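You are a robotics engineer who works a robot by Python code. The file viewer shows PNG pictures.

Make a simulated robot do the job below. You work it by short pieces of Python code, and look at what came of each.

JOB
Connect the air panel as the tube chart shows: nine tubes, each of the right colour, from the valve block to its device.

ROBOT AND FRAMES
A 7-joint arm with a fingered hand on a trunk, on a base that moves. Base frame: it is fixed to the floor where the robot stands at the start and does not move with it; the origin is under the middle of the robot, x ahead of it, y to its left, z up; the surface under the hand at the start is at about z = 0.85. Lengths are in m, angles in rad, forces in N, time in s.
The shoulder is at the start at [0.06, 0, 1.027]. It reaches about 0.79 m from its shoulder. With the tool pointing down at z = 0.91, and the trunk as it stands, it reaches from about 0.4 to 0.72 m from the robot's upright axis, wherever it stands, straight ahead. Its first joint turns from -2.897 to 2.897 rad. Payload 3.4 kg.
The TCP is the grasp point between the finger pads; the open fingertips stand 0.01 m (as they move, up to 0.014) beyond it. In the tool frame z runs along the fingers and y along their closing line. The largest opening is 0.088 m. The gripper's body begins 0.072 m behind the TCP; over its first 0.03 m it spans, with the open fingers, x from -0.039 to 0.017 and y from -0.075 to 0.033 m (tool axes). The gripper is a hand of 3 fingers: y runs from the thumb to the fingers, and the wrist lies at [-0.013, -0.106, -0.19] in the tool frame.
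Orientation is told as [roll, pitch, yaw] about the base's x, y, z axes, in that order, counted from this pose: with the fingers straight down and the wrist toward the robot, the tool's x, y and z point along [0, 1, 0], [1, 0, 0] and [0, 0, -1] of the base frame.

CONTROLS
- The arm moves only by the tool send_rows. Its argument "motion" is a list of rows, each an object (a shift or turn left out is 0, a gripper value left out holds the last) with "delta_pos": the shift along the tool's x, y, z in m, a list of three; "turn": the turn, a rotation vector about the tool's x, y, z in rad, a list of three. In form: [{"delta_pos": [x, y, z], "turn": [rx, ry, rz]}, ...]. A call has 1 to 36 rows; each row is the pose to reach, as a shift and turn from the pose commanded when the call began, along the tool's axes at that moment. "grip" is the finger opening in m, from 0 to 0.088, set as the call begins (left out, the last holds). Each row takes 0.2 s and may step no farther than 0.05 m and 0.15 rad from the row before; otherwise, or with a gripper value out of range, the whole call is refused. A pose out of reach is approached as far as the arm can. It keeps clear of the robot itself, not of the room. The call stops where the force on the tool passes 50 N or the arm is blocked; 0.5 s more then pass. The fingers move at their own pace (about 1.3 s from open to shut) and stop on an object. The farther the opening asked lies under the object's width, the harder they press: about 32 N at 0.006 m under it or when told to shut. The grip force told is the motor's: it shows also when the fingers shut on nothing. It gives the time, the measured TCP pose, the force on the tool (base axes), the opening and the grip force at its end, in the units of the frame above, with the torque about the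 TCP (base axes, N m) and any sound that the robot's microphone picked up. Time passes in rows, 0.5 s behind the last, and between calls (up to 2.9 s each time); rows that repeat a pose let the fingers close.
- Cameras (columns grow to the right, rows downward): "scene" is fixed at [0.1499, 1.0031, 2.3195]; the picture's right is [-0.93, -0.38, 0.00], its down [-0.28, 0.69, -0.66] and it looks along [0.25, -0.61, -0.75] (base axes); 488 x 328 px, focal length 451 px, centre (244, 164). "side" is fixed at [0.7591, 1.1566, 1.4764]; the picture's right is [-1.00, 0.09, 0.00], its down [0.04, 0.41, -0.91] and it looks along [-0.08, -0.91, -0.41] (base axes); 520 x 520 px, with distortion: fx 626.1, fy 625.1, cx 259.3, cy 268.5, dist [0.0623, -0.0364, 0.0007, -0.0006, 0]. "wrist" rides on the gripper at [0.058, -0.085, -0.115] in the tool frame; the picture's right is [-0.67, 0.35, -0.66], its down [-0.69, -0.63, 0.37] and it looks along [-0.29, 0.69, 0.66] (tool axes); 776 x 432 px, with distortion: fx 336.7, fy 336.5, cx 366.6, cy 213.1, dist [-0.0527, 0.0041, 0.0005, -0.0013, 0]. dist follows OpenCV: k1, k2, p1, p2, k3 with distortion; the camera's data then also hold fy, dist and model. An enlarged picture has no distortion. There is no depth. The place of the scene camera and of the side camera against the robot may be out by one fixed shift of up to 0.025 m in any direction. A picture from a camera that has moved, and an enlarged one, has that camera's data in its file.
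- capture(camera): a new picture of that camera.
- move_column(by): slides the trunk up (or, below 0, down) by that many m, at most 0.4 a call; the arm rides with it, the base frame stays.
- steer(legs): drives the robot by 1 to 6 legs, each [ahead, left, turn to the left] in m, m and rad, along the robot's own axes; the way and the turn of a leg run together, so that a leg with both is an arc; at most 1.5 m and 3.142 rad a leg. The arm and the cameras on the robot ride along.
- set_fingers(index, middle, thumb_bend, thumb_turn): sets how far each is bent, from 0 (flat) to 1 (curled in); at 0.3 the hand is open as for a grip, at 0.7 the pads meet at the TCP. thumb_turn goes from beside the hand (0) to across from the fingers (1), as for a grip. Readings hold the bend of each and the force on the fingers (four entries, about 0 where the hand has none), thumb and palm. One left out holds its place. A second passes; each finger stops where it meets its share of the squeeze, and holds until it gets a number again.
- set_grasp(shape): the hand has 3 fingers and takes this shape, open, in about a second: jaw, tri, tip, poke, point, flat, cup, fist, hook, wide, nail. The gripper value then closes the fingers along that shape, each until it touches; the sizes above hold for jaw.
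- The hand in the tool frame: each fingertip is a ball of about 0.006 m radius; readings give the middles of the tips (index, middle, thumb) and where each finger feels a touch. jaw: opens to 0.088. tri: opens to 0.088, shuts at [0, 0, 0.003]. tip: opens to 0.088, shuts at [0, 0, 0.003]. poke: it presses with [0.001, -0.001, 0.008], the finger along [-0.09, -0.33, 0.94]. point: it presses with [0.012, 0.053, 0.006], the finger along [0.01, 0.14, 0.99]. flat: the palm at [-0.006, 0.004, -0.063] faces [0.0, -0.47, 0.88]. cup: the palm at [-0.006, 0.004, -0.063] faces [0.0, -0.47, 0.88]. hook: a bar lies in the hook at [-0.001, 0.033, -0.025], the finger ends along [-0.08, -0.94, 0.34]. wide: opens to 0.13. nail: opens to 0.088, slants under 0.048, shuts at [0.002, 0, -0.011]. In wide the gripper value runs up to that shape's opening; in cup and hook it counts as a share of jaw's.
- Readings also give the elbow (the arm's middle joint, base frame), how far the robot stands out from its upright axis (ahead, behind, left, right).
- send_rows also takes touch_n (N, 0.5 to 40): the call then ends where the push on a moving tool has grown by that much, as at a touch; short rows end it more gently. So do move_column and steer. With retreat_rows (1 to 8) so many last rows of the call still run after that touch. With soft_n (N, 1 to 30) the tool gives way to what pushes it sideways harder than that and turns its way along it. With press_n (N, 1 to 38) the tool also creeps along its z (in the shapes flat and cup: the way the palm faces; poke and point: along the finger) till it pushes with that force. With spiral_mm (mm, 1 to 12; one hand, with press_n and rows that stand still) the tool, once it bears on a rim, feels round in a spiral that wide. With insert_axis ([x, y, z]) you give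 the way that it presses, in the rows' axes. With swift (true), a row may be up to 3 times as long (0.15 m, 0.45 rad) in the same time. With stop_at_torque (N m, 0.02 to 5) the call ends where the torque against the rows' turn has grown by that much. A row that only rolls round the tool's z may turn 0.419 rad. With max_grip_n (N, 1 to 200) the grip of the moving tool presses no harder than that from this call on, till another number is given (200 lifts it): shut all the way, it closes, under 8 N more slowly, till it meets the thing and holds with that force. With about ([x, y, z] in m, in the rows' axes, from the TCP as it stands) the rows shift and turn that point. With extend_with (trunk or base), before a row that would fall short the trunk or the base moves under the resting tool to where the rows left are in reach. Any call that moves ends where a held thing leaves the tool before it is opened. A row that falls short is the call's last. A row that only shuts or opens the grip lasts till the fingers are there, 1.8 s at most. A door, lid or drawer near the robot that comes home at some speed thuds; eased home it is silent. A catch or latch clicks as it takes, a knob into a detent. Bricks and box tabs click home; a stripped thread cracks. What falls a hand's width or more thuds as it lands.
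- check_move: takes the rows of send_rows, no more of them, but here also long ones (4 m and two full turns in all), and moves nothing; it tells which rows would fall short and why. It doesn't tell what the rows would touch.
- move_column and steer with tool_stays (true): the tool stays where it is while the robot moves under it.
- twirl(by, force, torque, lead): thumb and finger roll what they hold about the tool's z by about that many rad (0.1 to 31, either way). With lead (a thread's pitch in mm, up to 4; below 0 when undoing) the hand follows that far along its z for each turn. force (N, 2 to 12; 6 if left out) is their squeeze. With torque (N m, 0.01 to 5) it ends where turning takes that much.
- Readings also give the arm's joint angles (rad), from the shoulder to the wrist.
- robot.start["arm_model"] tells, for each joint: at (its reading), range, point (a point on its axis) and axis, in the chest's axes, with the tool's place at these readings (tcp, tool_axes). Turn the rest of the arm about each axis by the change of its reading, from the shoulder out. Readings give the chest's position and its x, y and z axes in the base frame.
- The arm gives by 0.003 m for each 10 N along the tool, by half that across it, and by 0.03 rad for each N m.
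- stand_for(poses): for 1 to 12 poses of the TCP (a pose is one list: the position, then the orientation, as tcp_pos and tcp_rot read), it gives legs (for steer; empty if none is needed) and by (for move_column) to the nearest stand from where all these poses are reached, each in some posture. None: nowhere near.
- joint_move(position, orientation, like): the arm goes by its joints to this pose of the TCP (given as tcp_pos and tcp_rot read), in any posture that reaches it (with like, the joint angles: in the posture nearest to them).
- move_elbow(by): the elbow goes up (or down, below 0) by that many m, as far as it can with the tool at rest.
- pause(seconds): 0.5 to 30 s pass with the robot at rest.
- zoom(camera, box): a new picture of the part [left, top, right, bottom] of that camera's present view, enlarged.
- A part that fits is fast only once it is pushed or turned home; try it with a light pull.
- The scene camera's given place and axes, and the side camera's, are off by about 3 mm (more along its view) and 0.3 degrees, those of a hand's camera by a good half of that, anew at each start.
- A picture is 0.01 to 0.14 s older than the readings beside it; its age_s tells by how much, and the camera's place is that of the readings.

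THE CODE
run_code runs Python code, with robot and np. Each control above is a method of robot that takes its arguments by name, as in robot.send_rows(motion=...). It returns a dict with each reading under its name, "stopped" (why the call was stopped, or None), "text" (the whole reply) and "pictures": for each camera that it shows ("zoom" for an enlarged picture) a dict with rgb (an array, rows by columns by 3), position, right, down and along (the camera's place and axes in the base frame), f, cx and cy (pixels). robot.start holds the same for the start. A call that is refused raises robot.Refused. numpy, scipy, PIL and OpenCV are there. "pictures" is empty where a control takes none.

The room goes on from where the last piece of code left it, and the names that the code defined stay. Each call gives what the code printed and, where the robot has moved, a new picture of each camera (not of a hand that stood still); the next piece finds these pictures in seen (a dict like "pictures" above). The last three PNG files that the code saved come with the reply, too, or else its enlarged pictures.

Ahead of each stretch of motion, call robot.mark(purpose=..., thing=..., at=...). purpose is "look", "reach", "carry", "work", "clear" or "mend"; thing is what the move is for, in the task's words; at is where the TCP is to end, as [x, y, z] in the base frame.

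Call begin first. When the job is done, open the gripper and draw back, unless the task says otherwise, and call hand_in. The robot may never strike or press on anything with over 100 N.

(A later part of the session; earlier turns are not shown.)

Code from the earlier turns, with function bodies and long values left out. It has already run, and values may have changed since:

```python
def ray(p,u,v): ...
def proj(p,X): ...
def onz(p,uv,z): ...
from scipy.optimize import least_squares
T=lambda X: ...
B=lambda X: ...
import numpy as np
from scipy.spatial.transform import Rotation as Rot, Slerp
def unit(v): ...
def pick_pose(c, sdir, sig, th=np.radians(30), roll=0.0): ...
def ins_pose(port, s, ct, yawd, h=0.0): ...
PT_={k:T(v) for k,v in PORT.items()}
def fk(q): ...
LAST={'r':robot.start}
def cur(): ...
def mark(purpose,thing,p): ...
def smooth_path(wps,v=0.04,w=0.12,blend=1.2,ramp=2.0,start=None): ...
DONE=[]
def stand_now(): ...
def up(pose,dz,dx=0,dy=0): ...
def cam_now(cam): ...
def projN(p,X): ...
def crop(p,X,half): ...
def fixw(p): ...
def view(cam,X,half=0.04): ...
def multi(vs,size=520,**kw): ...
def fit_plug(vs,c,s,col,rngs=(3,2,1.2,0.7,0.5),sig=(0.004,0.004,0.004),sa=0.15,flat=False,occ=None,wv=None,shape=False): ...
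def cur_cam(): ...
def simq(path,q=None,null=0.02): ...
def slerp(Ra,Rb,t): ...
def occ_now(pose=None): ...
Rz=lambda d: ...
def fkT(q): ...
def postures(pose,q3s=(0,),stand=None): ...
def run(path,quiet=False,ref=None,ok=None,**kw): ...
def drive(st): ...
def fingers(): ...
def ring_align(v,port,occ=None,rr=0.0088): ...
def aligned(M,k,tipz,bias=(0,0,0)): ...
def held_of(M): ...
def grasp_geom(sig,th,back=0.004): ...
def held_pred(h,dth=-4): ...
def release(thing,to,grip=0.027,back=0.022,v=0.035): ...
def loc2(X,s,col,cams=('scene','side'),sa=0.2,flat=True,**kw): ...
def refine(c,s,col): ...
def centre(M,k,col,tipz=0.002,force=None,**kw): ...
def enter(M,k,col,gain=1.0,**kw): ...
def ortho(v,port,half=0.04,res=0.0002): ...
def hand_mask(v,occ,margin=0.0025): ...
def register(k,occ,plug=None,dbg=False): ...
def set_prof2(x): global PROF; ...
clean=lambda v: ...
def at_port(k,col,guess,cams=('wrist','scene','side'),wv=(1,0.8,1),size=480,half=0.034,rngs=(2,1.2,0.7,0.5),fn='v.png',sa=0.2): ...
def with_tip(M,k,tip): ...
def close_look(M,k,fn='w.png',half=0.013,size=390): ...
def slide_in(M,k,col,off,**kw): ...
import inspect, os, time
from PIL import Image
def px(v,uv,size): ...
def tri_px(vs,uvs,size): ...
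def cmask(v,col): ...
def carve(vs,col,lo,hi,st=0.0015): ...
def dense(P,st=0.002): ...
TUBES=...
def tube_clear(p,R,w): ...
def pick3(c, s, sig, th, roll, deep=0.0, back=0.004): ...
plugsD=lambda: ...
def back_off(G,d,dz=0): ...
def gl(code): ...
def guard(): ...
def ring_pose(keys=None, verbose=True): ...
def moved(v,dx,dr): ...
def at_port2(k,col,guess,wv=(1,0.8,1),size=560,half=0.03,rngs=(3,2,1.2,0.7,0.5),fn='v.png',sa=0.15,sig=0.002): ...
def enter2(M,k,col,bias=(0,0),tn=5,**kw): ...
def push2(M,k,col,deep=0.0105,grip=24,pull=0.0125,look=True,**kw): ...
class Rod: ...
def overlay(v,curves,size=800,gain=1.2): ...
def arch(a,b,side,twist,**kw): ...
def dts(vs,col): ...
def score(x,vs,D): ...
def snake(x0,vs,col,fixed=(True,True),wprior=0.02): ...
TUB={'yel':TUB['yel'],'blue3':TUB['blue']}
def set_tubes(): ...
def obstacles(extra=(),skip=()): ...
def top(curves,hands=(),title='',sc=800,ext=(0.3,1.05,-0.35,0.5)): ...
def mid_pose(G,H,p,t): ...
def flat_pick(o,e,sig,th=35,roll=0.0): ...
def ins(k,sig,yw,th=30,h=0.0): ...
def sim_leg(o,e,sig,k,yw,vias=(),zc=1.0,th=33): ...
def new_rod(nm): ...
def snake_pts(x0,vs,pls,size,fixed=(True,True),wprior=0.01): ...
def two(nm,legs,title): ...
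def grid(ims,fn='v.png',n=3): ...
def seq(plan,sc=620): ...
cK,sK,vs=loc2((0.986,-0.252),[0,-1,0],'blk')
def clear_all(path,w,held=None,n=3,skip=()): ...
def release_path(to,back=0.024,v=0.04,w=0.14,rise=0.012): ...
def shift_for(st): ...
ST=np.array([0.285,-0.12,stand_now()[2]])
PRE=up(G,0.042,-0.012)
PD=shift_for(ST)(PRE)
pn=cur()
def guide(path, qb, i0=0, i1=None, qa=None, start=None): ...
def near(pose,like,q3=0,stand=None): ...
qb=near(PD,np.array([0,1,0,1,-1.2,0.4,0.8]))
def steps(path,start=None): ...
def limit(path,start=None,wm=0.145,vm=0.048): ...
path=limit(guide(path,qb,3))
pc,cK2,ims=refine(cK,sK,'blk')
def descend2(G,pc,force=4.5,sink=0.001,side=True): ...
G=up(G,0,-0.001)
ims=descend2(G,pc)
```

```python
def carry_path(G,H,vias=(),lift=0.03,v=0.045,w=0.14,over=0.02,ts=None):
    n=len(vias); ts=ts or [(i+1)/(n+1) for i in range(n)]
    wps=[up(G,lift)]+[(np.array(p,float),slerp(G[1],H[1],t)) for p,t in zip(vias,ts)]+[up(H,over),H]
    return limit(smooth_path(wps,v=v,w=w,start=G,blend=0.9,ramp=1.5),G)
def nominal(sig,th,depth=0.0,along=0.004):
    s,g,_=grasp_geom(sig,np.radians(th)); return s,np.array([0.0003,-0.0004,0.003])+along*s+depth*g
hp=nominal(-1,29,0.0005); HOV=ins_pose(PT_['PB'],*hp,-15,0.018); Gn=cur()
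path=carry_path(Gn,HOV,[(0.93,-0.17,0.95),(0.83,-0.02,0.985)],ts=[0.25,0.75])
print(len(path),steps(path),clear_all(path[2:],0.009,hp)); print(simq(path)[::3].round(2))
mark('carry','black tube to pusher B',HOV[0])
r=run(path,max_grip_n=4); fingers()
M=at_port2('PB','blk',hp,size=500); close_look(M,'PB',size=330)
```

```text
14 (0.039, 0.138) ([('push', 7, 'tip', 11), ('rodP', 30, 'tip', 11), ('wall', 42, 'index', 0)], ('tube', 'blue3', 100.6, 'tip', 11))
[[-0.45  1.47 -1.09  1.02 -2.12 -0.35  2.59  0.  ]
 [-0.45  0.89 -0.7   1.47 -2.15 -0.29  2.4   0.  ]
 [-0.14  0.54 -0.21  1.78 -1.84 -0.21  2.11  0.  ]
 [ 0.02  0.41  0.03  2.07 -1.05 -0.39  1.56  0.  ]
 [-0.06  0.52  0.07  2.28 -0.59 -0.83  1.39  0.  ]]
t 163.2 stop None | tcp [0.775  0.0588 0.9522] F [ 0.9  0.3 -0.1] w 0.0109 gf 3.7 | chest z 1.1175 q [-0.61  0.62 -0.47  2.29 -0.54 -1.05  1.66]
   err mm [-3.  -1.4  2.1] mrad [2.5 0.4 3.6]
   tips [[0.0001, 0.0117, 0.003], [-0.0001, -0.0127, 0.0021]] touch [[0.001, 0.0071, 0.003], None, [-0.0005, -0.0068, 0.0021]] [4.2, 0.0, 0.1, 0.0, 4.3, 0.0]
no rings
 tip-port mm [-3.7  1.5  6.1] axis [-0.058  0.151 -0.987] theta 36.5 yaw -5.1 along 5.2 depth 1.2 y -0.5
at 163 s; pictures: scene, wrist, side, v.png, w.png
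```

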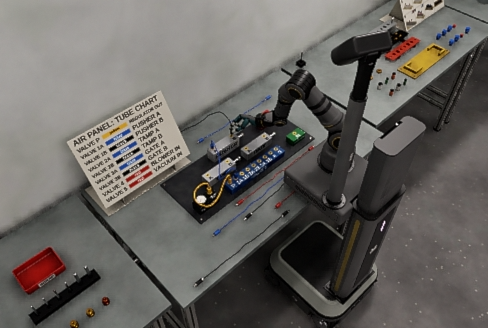

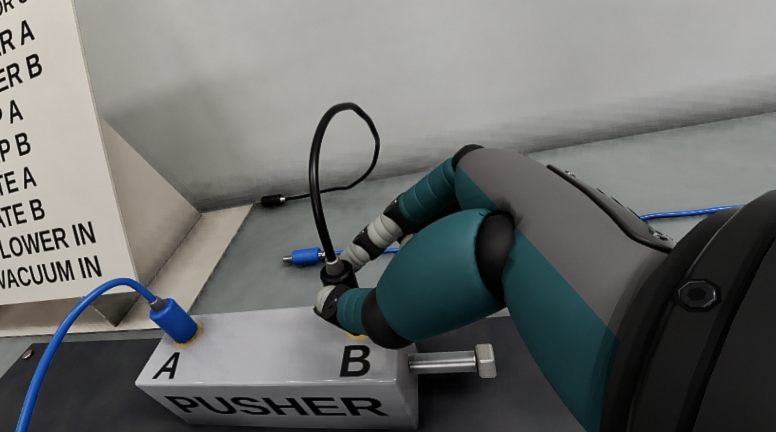

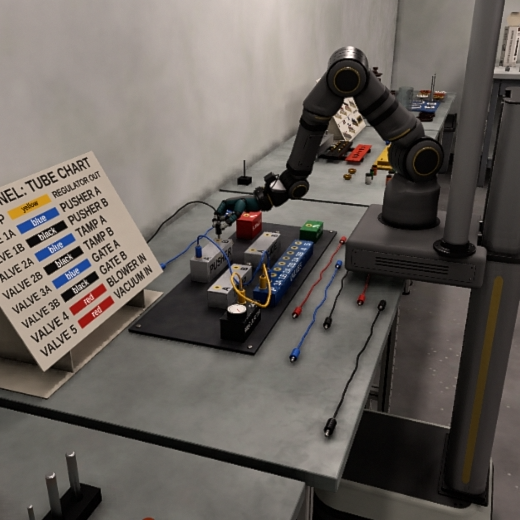

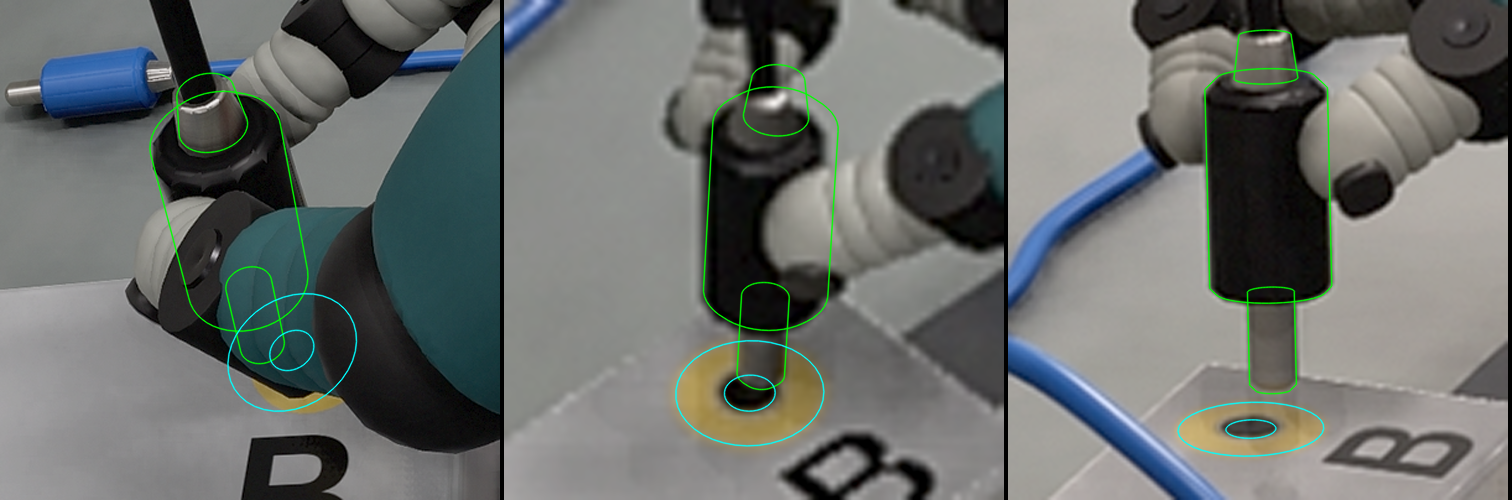

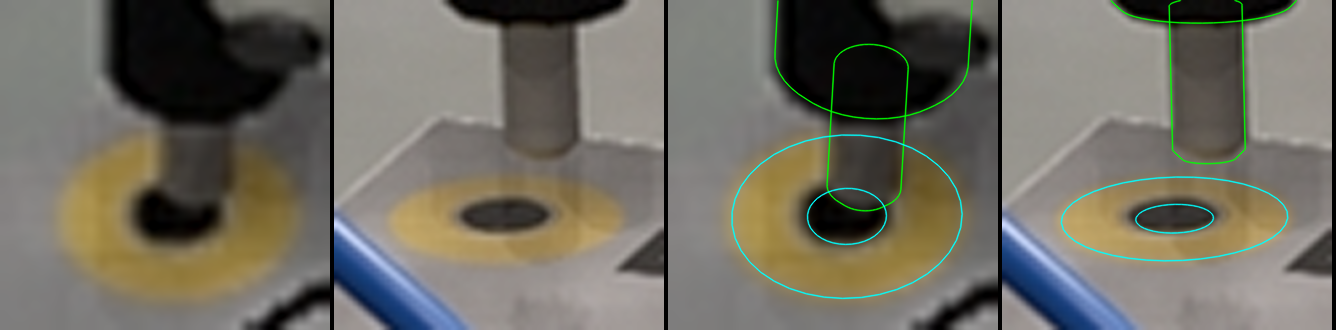

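```python
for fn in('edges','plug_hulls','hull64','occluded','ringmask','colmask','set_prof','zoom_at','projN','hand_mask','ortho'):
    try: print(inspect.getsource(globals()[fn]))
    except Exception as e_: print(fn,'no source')
print(register('PB',occ_now(),(M[1],M[2])))
vs=LAST['vs']
a_,e_=tri_px(vs[1:],[(261,95),(259,36)],500); b_,e2=tri_px(vs[1:],[(256,372),(265,386)],500); print((a_-PT_['PB'])*1e3,e_,(b_-PT_['PB'])*1e3,e2,np.linalg.norm(a_-b_))
```

```text
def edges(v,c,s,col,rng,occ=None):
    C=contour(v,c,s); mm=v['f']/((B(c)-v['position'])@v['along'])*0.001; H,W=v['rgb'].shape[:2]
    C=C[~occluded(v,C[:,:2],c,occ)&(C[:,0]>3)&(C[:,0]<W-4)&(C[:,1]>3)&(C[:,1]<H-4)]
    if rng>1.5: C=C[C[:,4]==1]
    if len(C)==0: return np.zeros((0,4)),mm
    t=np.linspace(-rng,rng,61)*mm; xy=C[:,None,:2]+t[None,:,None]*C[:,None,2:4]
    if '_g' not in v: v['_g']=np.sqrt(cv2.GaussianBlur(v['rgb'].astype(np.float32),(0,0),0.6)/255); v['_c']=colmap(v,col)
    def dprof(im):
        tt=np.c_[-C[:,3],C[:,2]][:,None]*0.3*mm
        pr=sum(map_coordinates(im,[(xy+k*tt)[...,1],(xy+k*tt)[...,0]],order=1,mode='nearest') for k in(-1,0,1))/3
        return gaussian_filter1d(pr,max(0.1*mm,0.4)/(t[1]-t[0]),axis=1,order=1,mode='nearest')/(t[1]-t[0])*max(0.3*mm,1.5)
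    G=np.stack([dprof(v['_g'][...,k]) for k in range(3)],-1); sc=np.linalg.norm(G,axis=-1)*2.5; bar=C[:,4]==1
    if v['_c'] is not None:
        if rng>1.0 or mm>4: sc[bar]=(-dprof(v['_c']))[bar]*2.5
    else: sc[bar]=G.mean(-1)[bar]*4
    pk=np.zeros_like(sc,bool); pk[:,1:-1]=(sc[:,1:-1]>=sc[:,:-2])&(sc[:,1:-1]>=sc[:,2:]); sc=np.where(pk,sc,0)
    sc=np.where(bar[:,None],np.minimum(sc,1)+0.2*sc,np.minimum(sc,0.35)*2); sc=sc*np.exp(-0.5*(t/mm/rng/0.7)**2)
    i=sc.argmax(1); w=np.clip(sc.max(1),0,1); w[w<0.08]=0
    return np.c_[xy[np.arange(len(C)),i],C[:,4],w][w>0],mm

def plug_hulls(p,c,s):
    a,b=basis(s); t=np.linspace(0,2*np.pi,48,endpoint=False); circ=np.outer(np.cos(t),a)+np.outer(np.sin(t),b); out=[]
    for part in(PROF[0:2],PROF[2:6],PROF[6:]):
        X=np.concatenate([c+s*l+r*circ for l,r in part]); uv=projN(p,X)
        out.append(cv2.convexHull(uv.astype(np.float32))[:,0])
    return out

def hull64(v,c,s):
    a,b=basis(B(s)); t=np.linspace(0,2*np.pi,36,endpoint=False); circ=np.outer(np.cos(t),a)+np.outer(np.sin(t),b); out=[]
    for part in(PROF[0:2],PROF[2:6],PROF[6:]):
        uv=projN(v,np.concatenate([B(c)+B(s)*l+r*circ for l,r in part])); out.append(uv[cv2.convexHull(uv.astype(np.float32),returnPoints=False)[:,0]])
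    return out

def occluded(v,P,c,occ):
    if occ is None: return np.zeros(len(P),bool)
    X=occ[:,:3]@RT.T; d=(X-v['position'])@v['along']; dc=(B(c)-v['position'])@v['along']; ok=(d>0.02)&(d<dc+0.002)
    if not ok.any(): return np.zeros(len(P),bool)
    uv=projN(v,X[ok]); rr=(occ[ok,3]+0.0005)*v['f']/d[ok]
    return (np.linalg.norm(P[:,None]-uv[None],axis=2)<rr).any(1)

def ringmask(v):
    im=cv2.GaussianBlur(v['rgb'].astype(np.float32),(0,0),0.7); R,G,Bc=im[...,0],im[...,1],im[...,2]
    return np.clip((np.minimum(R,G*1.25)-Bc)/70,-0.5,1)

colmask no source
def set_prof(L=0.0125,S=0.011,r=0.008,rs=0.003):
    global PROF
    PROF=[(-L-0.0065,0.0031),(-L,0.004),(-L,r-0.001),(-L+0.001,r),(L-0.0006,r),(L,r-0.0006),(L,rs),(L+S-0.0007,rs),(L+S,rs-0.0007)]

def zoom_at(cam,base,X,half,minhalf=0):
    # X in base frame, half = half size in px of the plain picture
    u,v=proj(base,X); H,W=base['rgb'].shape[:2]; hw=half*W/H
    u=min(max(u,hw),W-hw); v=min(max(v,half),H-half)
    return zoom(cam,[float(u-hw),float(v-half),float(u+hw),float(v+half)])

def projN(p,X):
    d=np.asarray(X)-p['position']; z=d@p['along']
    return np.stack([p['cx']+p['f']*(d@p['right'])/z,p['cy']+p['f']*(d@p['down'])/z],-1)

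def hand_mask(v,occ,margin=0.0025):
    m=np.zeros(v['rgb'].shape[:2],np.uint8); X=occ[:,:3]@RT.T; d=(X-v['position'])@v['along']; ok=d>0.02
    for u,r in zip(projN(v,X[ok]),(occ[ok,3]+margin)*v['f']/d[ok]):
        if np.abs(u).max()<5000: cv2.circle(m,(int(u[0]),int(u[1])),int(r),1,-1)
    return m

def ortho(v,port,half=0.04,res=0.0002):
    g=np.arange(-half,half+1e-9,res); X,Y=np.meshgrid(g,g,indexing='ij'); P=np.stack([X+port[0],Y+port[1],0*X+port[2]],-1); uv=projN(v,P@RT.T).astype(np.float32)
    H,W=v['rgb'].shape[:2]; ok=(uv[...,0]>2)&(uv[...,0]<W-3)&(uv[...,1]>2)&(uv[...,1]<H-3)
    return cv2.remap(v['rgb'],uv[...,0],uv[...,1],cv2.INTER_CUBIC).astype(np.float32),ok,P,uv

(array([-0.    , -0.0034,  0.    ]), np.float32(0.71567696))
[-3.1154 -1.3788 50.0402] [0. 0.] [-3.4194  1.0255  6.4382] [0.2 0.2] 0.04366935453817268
at 163 s; pictures: 738_zoom.png
```

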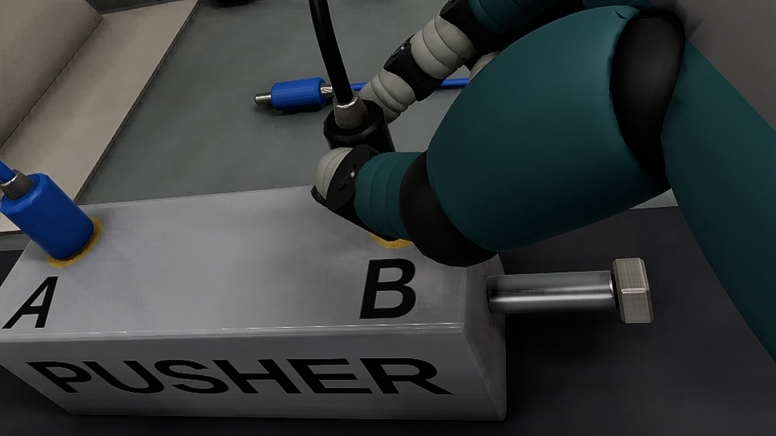

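```python
def ring_pose(k0=None,plug=None,verbose=True):
    pc=cur_cam(); occ=occ_now(pc); base=fixw(cam_now('wrist')); o=T(base['position']); obs=[]
    if plug is not None: c_,s_=pc[0]+pc[1]@plug[1],pc[1]@plug[0]; occ=np.r_[occ,[[*(c_+s_*l),r_,0] for l,r_ in((-0.009,0.008),(0,0.008),(0.009,0.008),(0.017,0.0035),(0.023,0.0035))]]
    for k in PT_:
        if k in DONE: continue
        X=B(PT_[k]); d=X-base['position']
        if d@base['along']<0.45*np.linalg.norm(d) or np.linalg.norm(d)>0.33: continue
        u,v_=proj(base,X)
        if not(15<u<761 and 15<v_<417): continue
        try:
            v=view('wrist',PT_[k],0.018); q,info=ring_align(v,PT_[k],occ)
            if info is not None: q,info=ring_align(q,PT_[k],occ)
        except Exception: continue
        if info is None or info[1]<40: continue
        obs.append((k,T(ray(v,*projN(q,X))[1]),(0.2 if k==k0 else 0.35)*(1 if info[1]>60 else 1.6)))
    if k0 and k0 not in [a[0] for a in obs]:
        d,qq=register(k0,occ_now(pc),None if plug is None else (c_,s_))
        if qq>0.35 and np.abs(d).max()<0.0039: obs.append((k0,unit(PT_[k0]+d-o),0.35)); print('  reg %.2f'%qq,(d*1e3).round(1),end='')
        else: print('  reg poor %.2f'%qq,end='')
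    m=(cur()[0]-pc[0])*500
    def rs(x):
        Rr=Rot.from_rotvec(x[3:]*1e-3); out=[(x[:3]-m)/1.3,x[3:]/2.5]
        for k,d,sg in obs: out.append(np.cross(PT_[k]-o-x[:3]*1e-3,Rr.apply(unit(d)))*1e3/sg)
        return np.concatenate(out)
    so=least_squares(rs,np.zeros(6),loss='soft_l1'); x=so.x; Rr=Rot.from_rotvec(x[3:]*1e-3).as_matrix(); p=o+x[:3]*1e-3+Rr@(pc[0]-o)
    if verbose: print('  rings',[k for k,_,_ in obs],'shift',((p-pc[0])*1e3).round(1),'res',np.abs(so.fun[6:]).max().round(1) if obs else None,'vs reading',((p-cur()[0])*1e3).round(1))
    return (p,Rr@pc[1]),x[:3]*1e-3,x[3:]*1e-3
def at_port2(k,col,guess,wv=(1,0.8,1),size=500,half=0.03,rngs=(3,2,1.2,0.7,0.5),fn='v.png',sa=0.15,sig=0.002):
    tp,dx,dr=ring_pose(k,guess); p,R=tp; c=p+R@guess[1]; s=R@guess[0]; port=PT_[k]; occ=occ_now(tp)
    vs=[view(cm,(c+port)/2+[0,0,0.006],half) for cm in('wrist','scene','side')]; vs[0]=moved(vs[0],dx,dr); LAST['vs']=vs; LAST['tp']=tp
    c,s=fit_plug(vs,c,s,col,occ=occ,wv=wv,sa=sa,rngs=rngs,sig=(sig,)*3)
    return report((tp,c,s),k,size,fn)
def report(M,k,size=500,fn='v.png'):
    (p,R),c,s=M; port=PT_[k]; tip=c+s*0.025; st=R.T@s; g=unit(np.cross(st,[0,1,0])); g*=np.sign(g[2]); ct=R.T@(c-p)
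    print(' tip-port mm',((tip-port)*1e3).round(1),'axis',s.round(3),'theta %.1f yaw %.1f along %.1f depth %.1f y %.1f'%(np.degrees(np.arctan2(st[2],abs(st[0]))),np.degrees(np.arcsin(st[1])),(ct-[0,0,0.003])@st*1e3,(ct-[0,0,0.003])@g*1e3,ct[1]*1e3))
    vs=LAST['vs']; ims=multi(vs,size,plugs=[(c,s)],rings=[port],gain=1.5)
    ims2=[crop(v,port+[0,0,0.003],0.012) for v in vs]; n=size//2
    row=[im[:n,:n] for v in ims2 for im in(multi([v],n,gain=1.4)+multi([v],n,plugs=[(c,s)],rings=[port],gain=1.4))]
    out=np.zeros((size+n+4,3*size,3),np.uint8)
    for i,im in enumerate(ims): out[:min(size,im.shape[0]),i*size:i*size+min(size,im.shape[1])]=im[:size,:size]
    for i,im in enumerate(row): out[size+4:size+4+im.shape[0],i*n:i*n+im.shape[1]]=im
    Image.fromarray(out).save(fn); return M
for f in os.listdir('.'):
    if f.endswith('.png'): os.remove(f)
M=at_port2('PB','blk',nominal(-1,32,0.0))
```

```text
reg 0.72 [-0.  -3.4  0. ]  rings ['PB'] shift [-0.5  3.   0.8] res 0.2 vs reading [-0.   0.8 -0.3]
 tip-port mm [-3.3  0.6  6.5] axis [-0.012  0.054 -0.998] theta 31.7 yaw -1.1 along 5.1 depth 0.2 y -0.3
at 163 s; pictures: v.png
```

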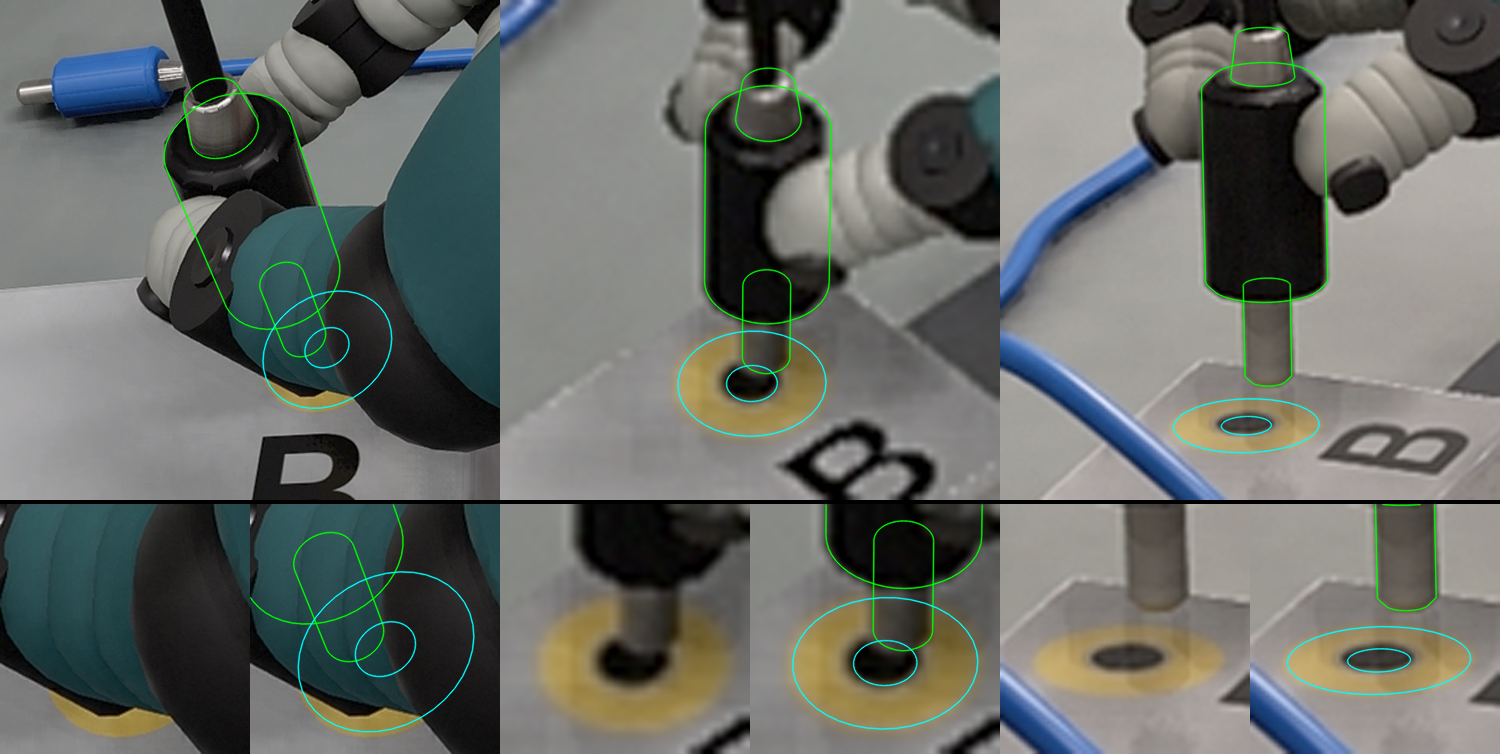

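```python
def enter3(M,k,col,bias=(0,0),tn=5,**kw):
    (p,R),c,s=M; h=(c+s*0.025-PT_[k])[2]; b=np.r_[bias,0]*1e-3
    zs=([min(h,0.0035)] if h>0.002 else [])+[0.0012,-0.0015,-0.004,-0.0058]
    path=limit([aligned(M,k,z,b) for z in zs],M[0])
    r=run(path,ref=M[0],touch_n=tn); fingers()
    return at_port2(k,col,held_of(M),**kw)
mark('work','black tube into pusher B',M[0][0]-[0,0,0.018])
M=enter3(M,'PB','blk')
```

```text
t 164.5 stop None | tcp [0.7792 0.0599 0.9417] F [ 0.6 -0.2  3.3] w 0.0108 gf 4.1 | chest z 1.1177 q [-0.65  0.66 -0.5   2.27 -0.51 -1.03  1.63]
   err mm [ 1.3 -0.9  1.9] mrad [ 3.3 -2.  -2.6]
   tips [[0.0001, 0.0117, 0.003], [0.0004, -0.0122, 0.0012]] touch [[0.0007, 0.0068, 0.0031], None, [0.0012, -0.0081, 0.0023]] [5.0, 0.1, 0.0, 0.0, 4.6, 0.1]
  reg 0.72 [ 0.5 -1.4  0. ]  rings ['PB'] shift [-0.6  1.3  0.2] res 0.1 vs reading [-0.6  0.9 -0.4]
 tip-port mm [ 0.9 -1.4 -3.4] axis [-0.005 -0.055 -0.998] theta 28.4 yaw -0.4 along 4.3 depth 0.4 y -0.0
at 165 s; pictures: scene, wrist, side, v.png
```

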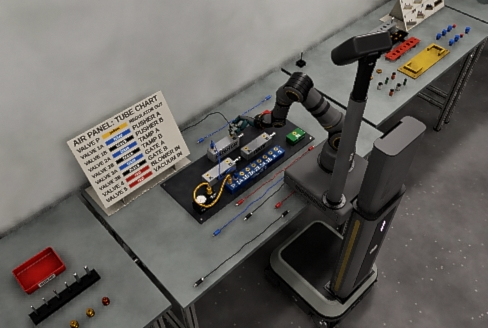

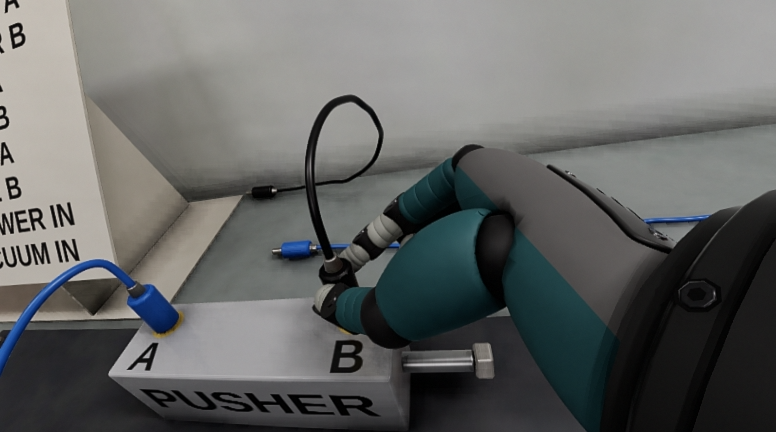

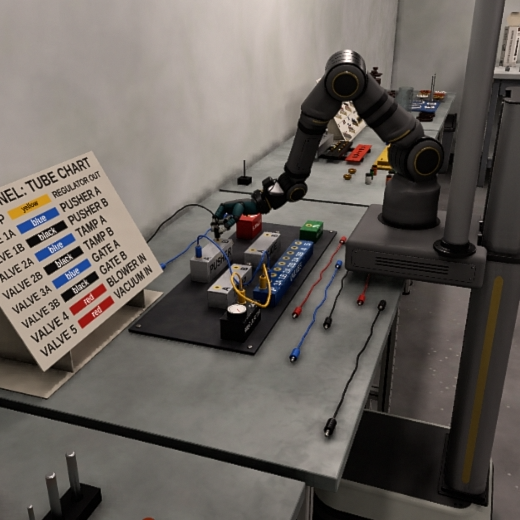

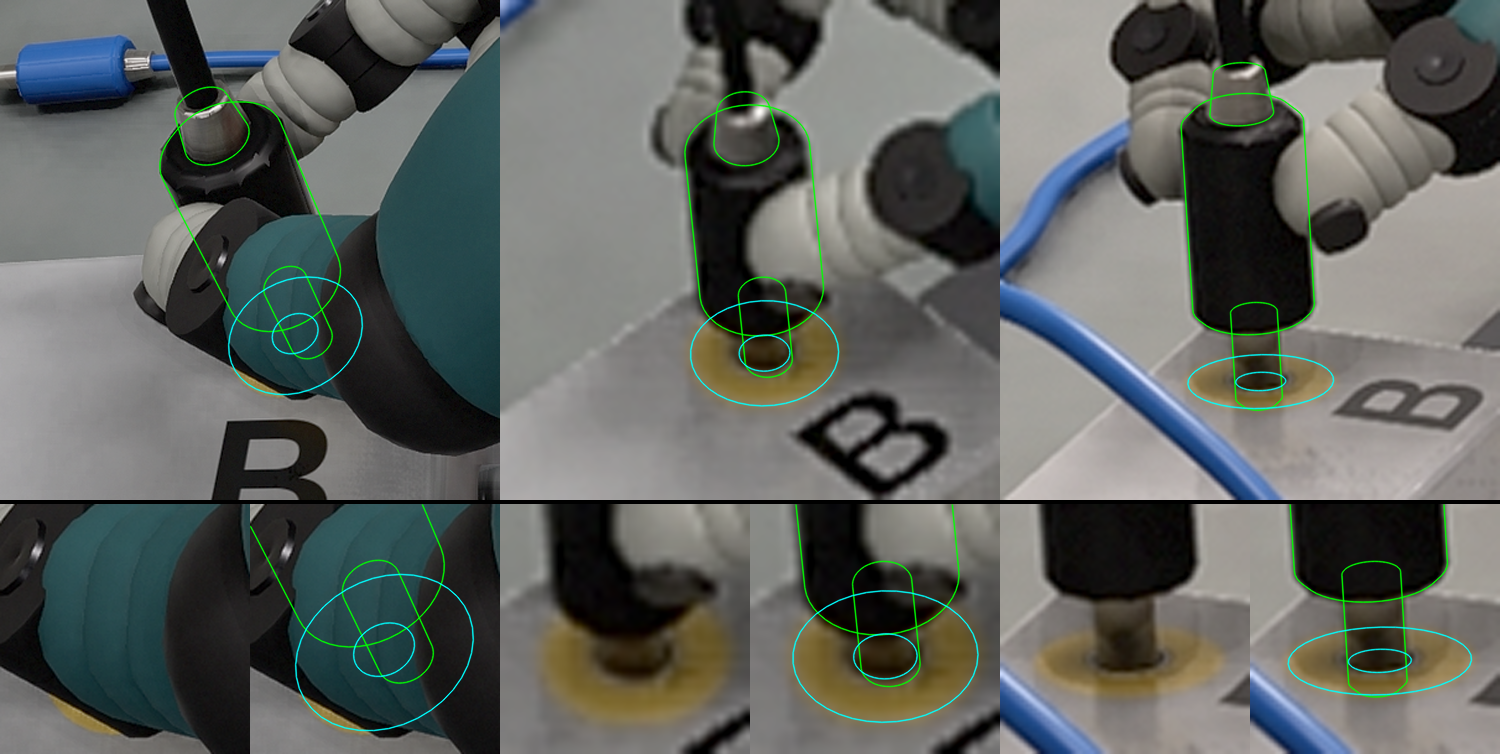

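```python
r,M2=push2(with_tip(M,'PB',(0.3,-0.5,-3.3)),'PB','blk',size=400)
```

```text
t 166.7 stop None | tcp [0.778  0.057  0.9311] F [-1.4 -3.3 -3.4] w 0.0086 gf 23.7 | chest z 1.1174 q [-0.64  0.69 -0.48  2.27 -0.48 -1.05  1.61]
   err mm [-0.3 -3.1 -3.5] mrad [-8.  -3.9 -2.2]
   tips [[0.0008, 0.0099, 0.0025], [0.0055, -0.0096, 0.0015]] touch [[0.0, 0.0077, 0.0038], None, [0.0074, -0.006, 0.003]] [22.3, 0.0, 0.0, 0.0, 20.5, 0.0]
   []
  reg 0.71 [-0.5 -2.1  0. ]  rings ['PB'] shift [0.1 1.8 0.5] res 0.2 vs reading [-0.3  0.8  0.1]
 tip-port mm [ 0.1 -0.9 -8.1] axis [-0.061 -0.044 -0.997] theta 28.5 yaw -3.9 along -1.4 depth 3.6 y 0.8
at 167 s; pictures: scene, wrist, side, v.png
```

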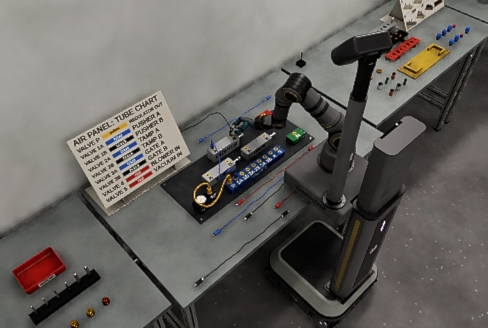

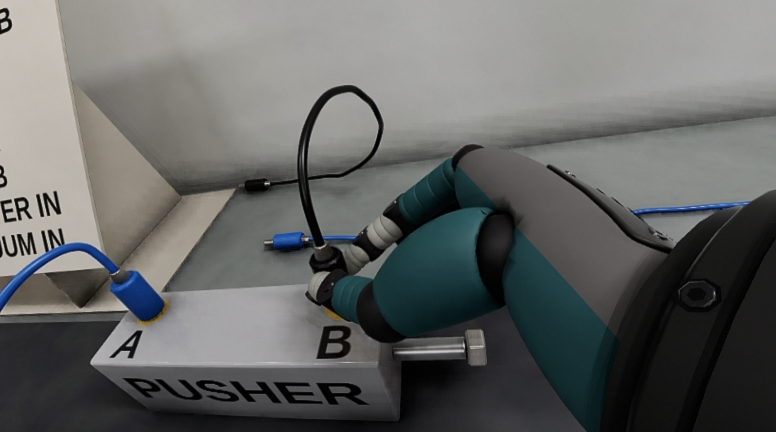

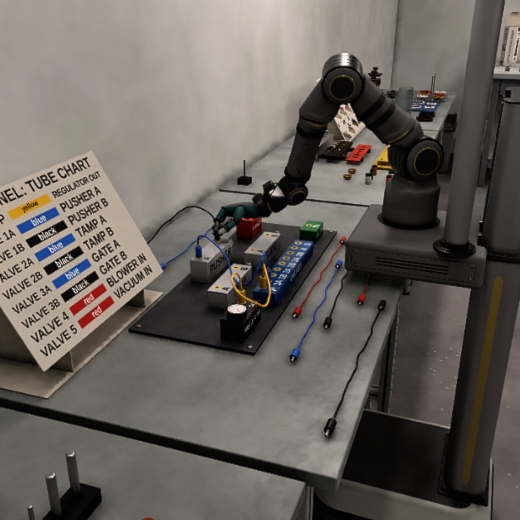

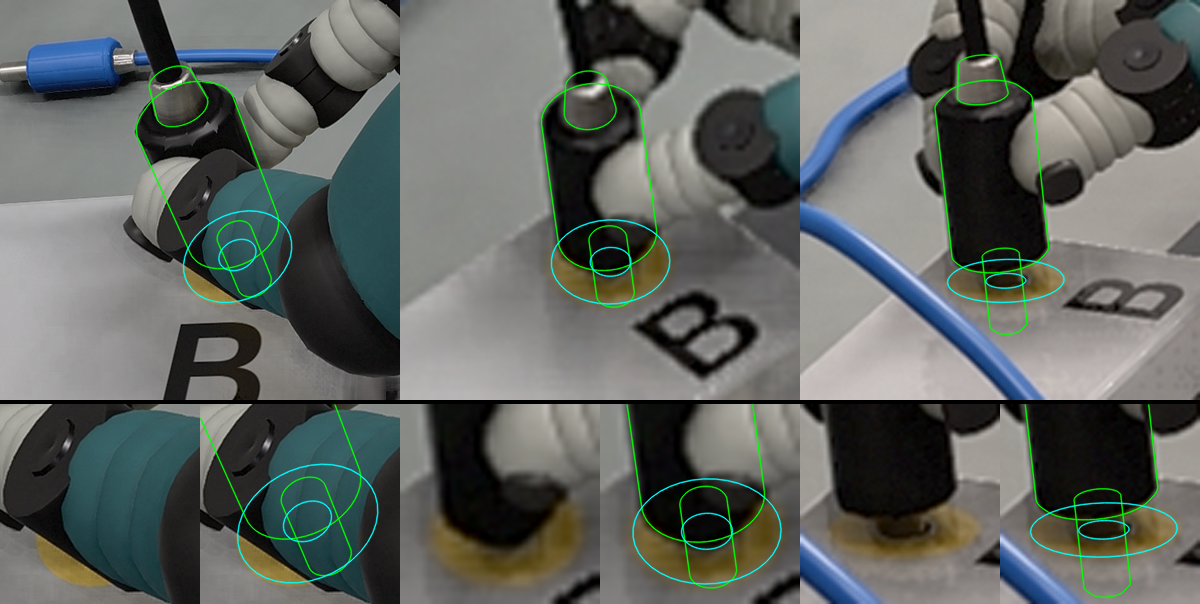

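```python
hs=nominal(-1,52,-0.0015,0.005); RG=ins_pose(PT_['PB'],*hs,-15,0.0039); tp=M2[0]
path=limit([tp,(tp[0]*0.6+RG[0]*0.4,slerp(tp[1],RG[1],0.2)),RG],tp,wm=0.13); print(len(path),clear_all([RG,up(RG,-0.01)],0.02),(RG[0]-tp[0])*1e3)
mark('mend','black tube in pusher B',RG[0])
r=run(path,ref=tp,grip=0.021); fingers()
g_=(RG[1].T@[0,0,-1.],RG[1].T@(PT_['PB']+[0,0,0.0169]-RG[0]))
M=at_port2('PB','blk',g_,size=400)
```

```text
5 ([('push', 6, 'tip', 1), ('rodP', 31, 'tip', 1), ('gate', 60, 'thumb', 1)], ('tube', 'blue3', 98.4, 'tip', 0)) [0.9431 4.9619 6.8539]
t 169.7 stop None | tcp [0.7812 0.0647 0.9397] F [ 0.2  0.5 -0.3] w 0.0245 gf 0.0 | chest z 1.1176 q [-0.8   0.5  -0.54  2.23 -0.54 -0.51  1.52]
   err mm [2.5 1.9 1.7] mrad [ 1.5 -1.4  5.6]
   tips [[-0.0002, 0.0173, 0.0036], [0.0014, -0.0178, 0.0014]] touch None [0.0, 0.0, 0.0, 0.0, 0.1, 0.0]
  reg 0.54 [1.9 0.2 0. ]  rings ['PB'] shift [-1.5 -0.2 -0.5] res 0.2 vs reading [-1.  -0.4 -0.6]
 tip-port mm [ 1.  -1.9 -8. ] axis [-0.013 -0.083 -0.996] theta 47.1 yaw 0.4 along 6.0 depth -2.1 y -0.3
at 170 s; pictures: scene, wrist, side, v.png
```

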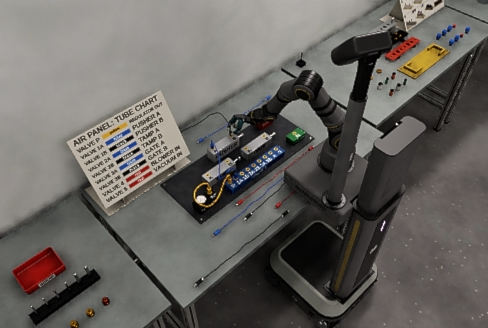

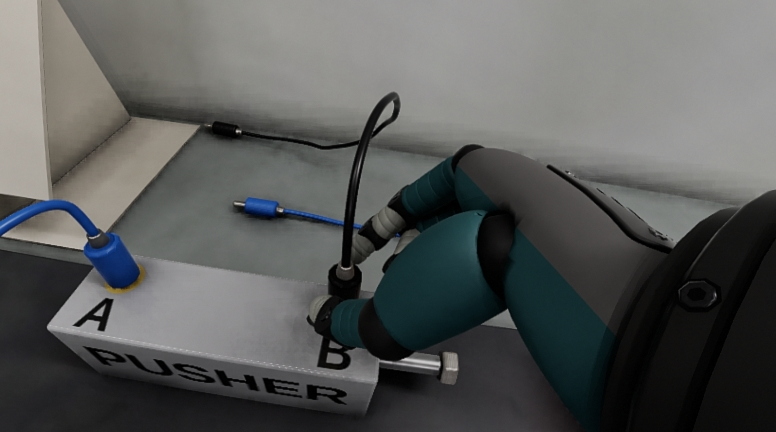

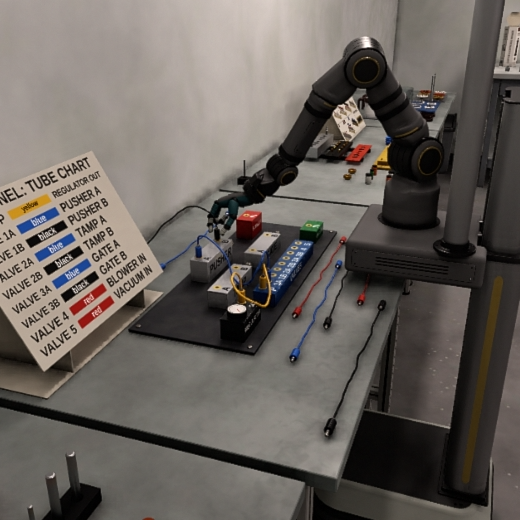

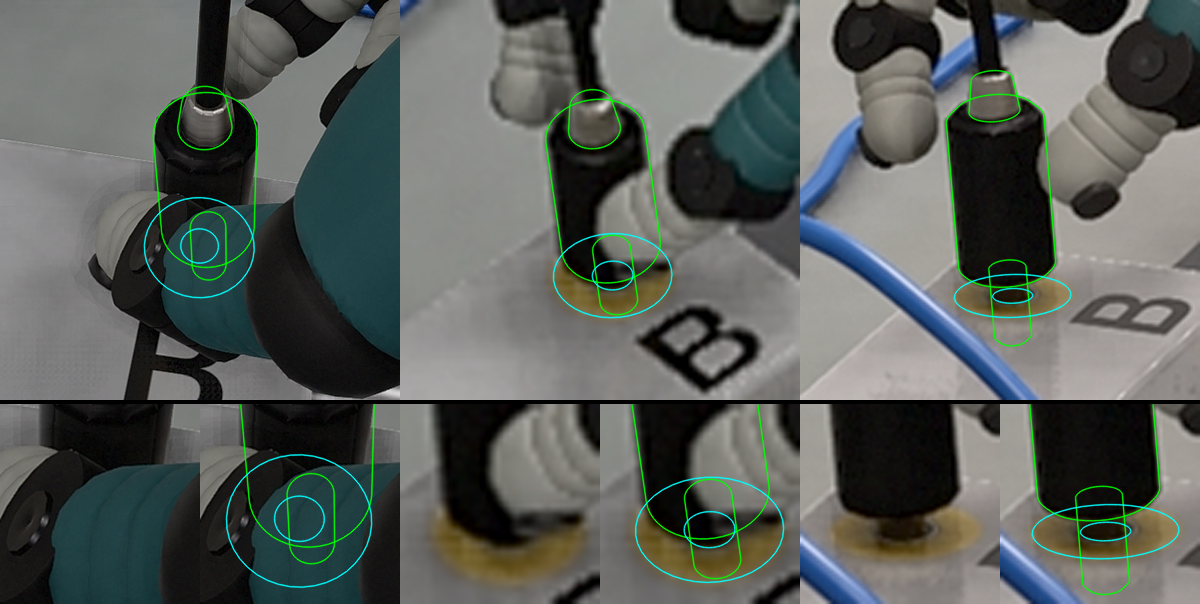

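```python
p_,R_=M[0]
path=[(p_+[0,0,-d],R_) for d in(0,0,0,0.003,0.007,0.0105,0.013,0.013,0.007,0.002)]
mark('work','black tube into pusher B',path[-1][0])
r=run(path,ref=M[0],grip=0.0,max_grip_n=27); fingers(); print([l for l in r['text'].split('\n') if 'heard' in l])
pc=cur(); M2=at_port2('PB','blk',(pc[1].T@[0,0,-1.],pc[1].T@(PT_['PB']+[0,0,0.013]-pc[0])),size=400)
```

```text
t 173.0 stop None | tcp [0.7798 0.0644 0.9349] F [-0.1  0.6  0.4] w 0.0094 gf 27.4 | chest z 1.1173 q [-0.79  0.51 -0.53  2.23 -0.52 -0.52  1.5 ]
   err mm [-0.4  0.1 -2.2] mrad [-1.7 -0.7  3.7]
   tips [[0.0008, 0.0095, 0.0031], [-0.0003, -0.0111, 0.0011]] touch [[0.0009, 0.0071, 0.0014], None, [0.0001, -0.0069, 0.0006]] [23.7, 0.0, 0.0, 0.0, 24.5, 0.0]
['heard: snap']
  reg 0.69 [-0.1 -0.3  0. ]  rings ['PB'] shift [ 0.2  0.3 -0.1] res 0.0 vs reading [-0.1  0.   0.1]
 tip-port mm [  0.8  -1.1 -11.8] axis [ 0.013 -0.019 -1.   ] theta 51.1 yaw 1.0 along 5.6 depth -3.5 y -0.4
at 173 s; pictures: scene, wrist, side, v.png
```

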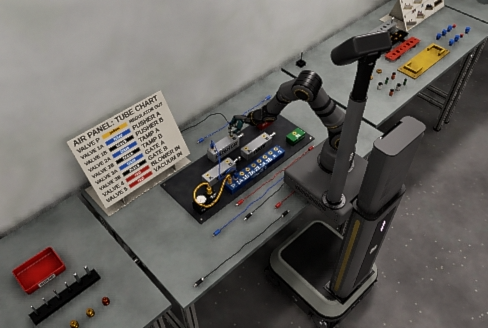

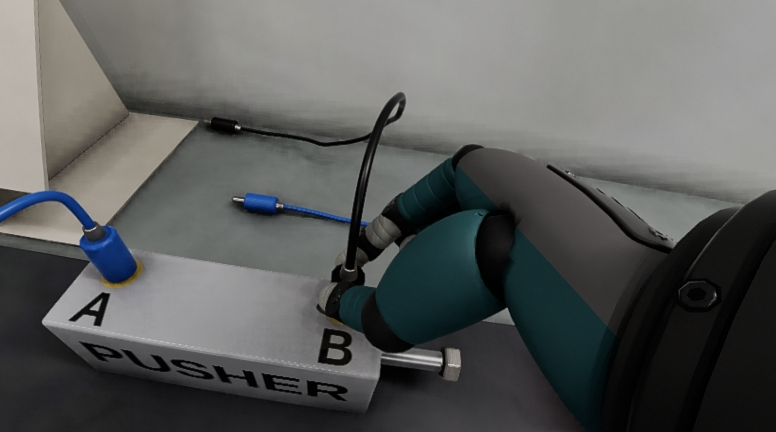

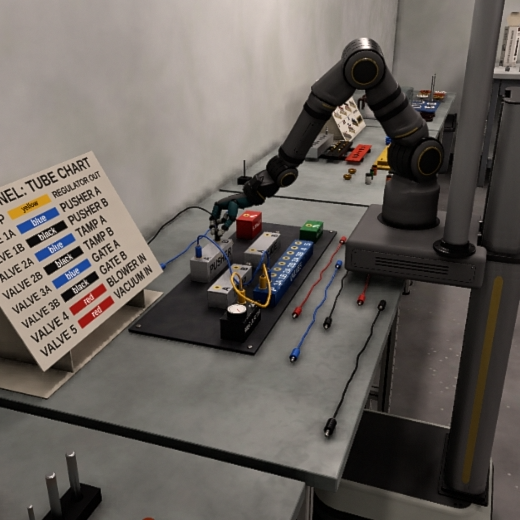

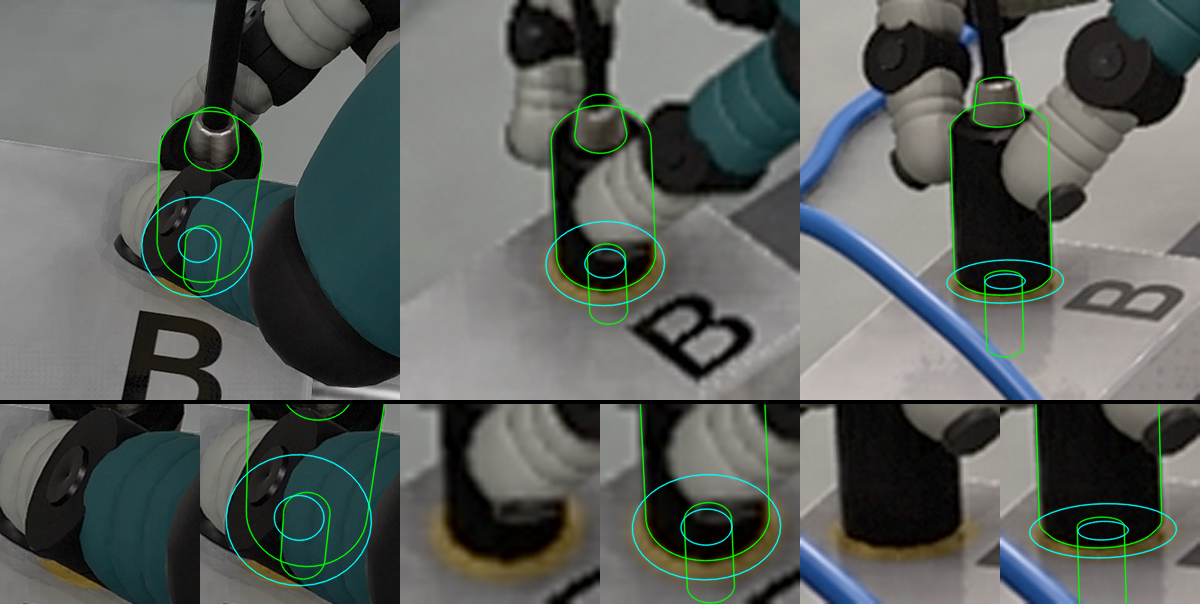

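```python
DONE.append('PB'); guard()
for f in os.listdir('.'):
    if f.endswith('.png'): os.remove(f)
tp,dx_,dr_=ring_pose('PB')
wv_=cam_now('wrist'); X0=T(onz(fixw(wv_),(222,125),0.8585)); print(X0)
vs=[moved(view('wrist',X0,0.032),dx_,dr_),view('scene',X0,0.032)]
cL,sL=fit_plug(vs[:1],X0,unit([0.1,1,0]),'blk',flat=True,sa=0.2,sig=(0.004,0.004,0.0003),rngs=(5,3,2,1.2,0.7)); print(cL,sL)
oK=new_rod('blk3'); sim_leg(oK,1,-1,'PB',-15,[(0.93,-0.17,0.95),(0.83,-0.02,0.985)]); print(oK.plug(0))
vw=[view(cm,np.array([0.88,0.08,0.92]),0.16) for cm in('scene','side')]
grid(multi(vs,450,plugs=[(cL,sL)],gain=1.3)+[overlay(v,[(oK.x,(255,0,0))],size=450) for v in vw],n=4)
def arm_clear(q,stand=None,skip=()):
    st=stand_now() if stand is None else stand; _,_,pts,_=fk(q); P=pts@Rz(np.degrees(st[2])).T+[st[0],st[1],1.118]; A=dense([P[1],P[3],P[5]],0.01); out=[]
    for k,X in TUBES.items():
        if k not in skip: out.append((round(float(np.linalg.norm(A[:,None]-X[None],axis=2).min()-0.048)*1e3),k))
    return min(out),'elbow',P[3].round(2)
TUB['blk3']=oK.x.copy(); set_tubes()
for th in(40,46):
    G=pick_pose(cL,sL,1,np.radians(th),0.03); print(th,clear_all([G],0.021))
    for st in((0.285,0.12,0),(0.285,0.18,0),(0.295,0.18,0)):
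        qs=postures(G,stand=np.array(st)); print('  ',st,[q.round(2) for q in qs][:2],arm_clear(qs[0],st) if qs else None); print('      ',[q.round(2) for q in postures(ins('1B',1,118,th-4),stand=np.array(st))][:2])
```

```text
reg 0.69 [-0.1 -0.3  0. ]  rings ['PB'] shift [ 0.2  0.3 -0.1] res 0.0 vs reading [-0.1  0.1  0.1]
[1.0055 0.2272 0.8585]
[1.0053 0.224  0.8585] [0.1058 0.9944 0.0004]
(array([0.9905, 0.195 , 0.8571]), array([0.1765, 0.9829, 0.0521]))
40 ([('wall', -14, 'index', 0), ('table', 1, 'tip', 0), ('foot', 30, 'tip', 0)], ('tube', 'blk3', 21.6, 'middle', 0))
   (0.285, 0.12, 0) [array([ 0.04,  1.34,  0.  ,  0.83,  1.33,  0.51, -0.78]), array([ 0.04,  1.34,  0.  ,  0.83, -1.81, -0.51,  2.37])] ((22, 'blk3'), 'elbow', array([0.61, 0.11, 1.14]))
       []
   (0.285, 0.18, 0) [array([ 0.15,  1.38,  0.  ,  0.76,  1.25,  0.61, -0.76]), array([ 0.15,  1.38,  0.  ,  0.76, -1.89, -0.61,  2.38])] ((26, 'blk3'), 'elbow', array([0.61, 0.14, 1.13]))
       [array([ 0.79,  0.49,  0.  ,  2.46, -2.11, -1.18, -0.97]), array([0.79, 0.49, 0.  , 2.46, 1.03, 1.18, 2.18])]
   (0.295, 0.18, 0) [array([ 0.15,  1.32,  0.  ,  0.88,  1.33,  0.59, -0.86]), array([ 0.15,  1.32,  0.  ,  0.88, -1.81, -0.59,  2.28])] ((27, 'blk3'), 'elbow', array([0.61, 0.14, 1.15]))
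       [array([ 0.82,  0.48,  0.  ,  2.48, -2.14, -1.18, -0.98]), array([0.82, 0.48, 0.  , 2.48, 1.  , 1.18, 2.16])]
46 ([('wall', -14, 'index', 0), ('table', 1, 'tip', 0), ('foot', 30, 'tip', 0)], ('tube', 'blk3', 19.1, 'middle', 0))
   (0.285, 0.12, 0) [array([ 0.07,  1.39,  0.  ,  0.79,  1.44,  0.59, -0.83]), array([ 0.07,  1.39,  0.  ,  0.79, -1.7 , -0.59,  2.31])] ((5, 'blk3'), 'elbow', array([0.61, 0.1 , 1.13]))
       []
   (0.285, 0.18, 0) [array([ 0.18,  1.44,  0.  ,  0.7 ,  1.34,  0.69, -0.78]), array([ 0.18,  1.44,  0.  ,  0.7 , -1.8 , -0.69,  2.36])] ((8, 'blk3'), 'elbow', array([0.6 , 0.13, 1.12]))
       [array([ 0.74,  0.43,  0.  ,  2.46, -2.15, -1.14, -0.82]), array([0.74, 0.43, 0.  , 2.46, 1.  , 1.14, 2.32])]
   (0.295, 0.18, 0) [array([ 0.18,  1.37,  0.  ,  0.83,  1.42,  0.68, -0.88]), array([ 0.18,  1.37,  0.  ,  0.83, -1.73, -0.68,  2.26])] ((10, 'blk3'), 'elbow', array([0.61, 0.13, 1.14]))
       [array([ 0.77,  0.41,  0.  ,  2.48, -2.16, -1.13, -0.84]), array([0.77, 0.41, 0.  , 2.48, 0.98, 1.13, 2.31])]
at 173 s; pictures: v.png
```

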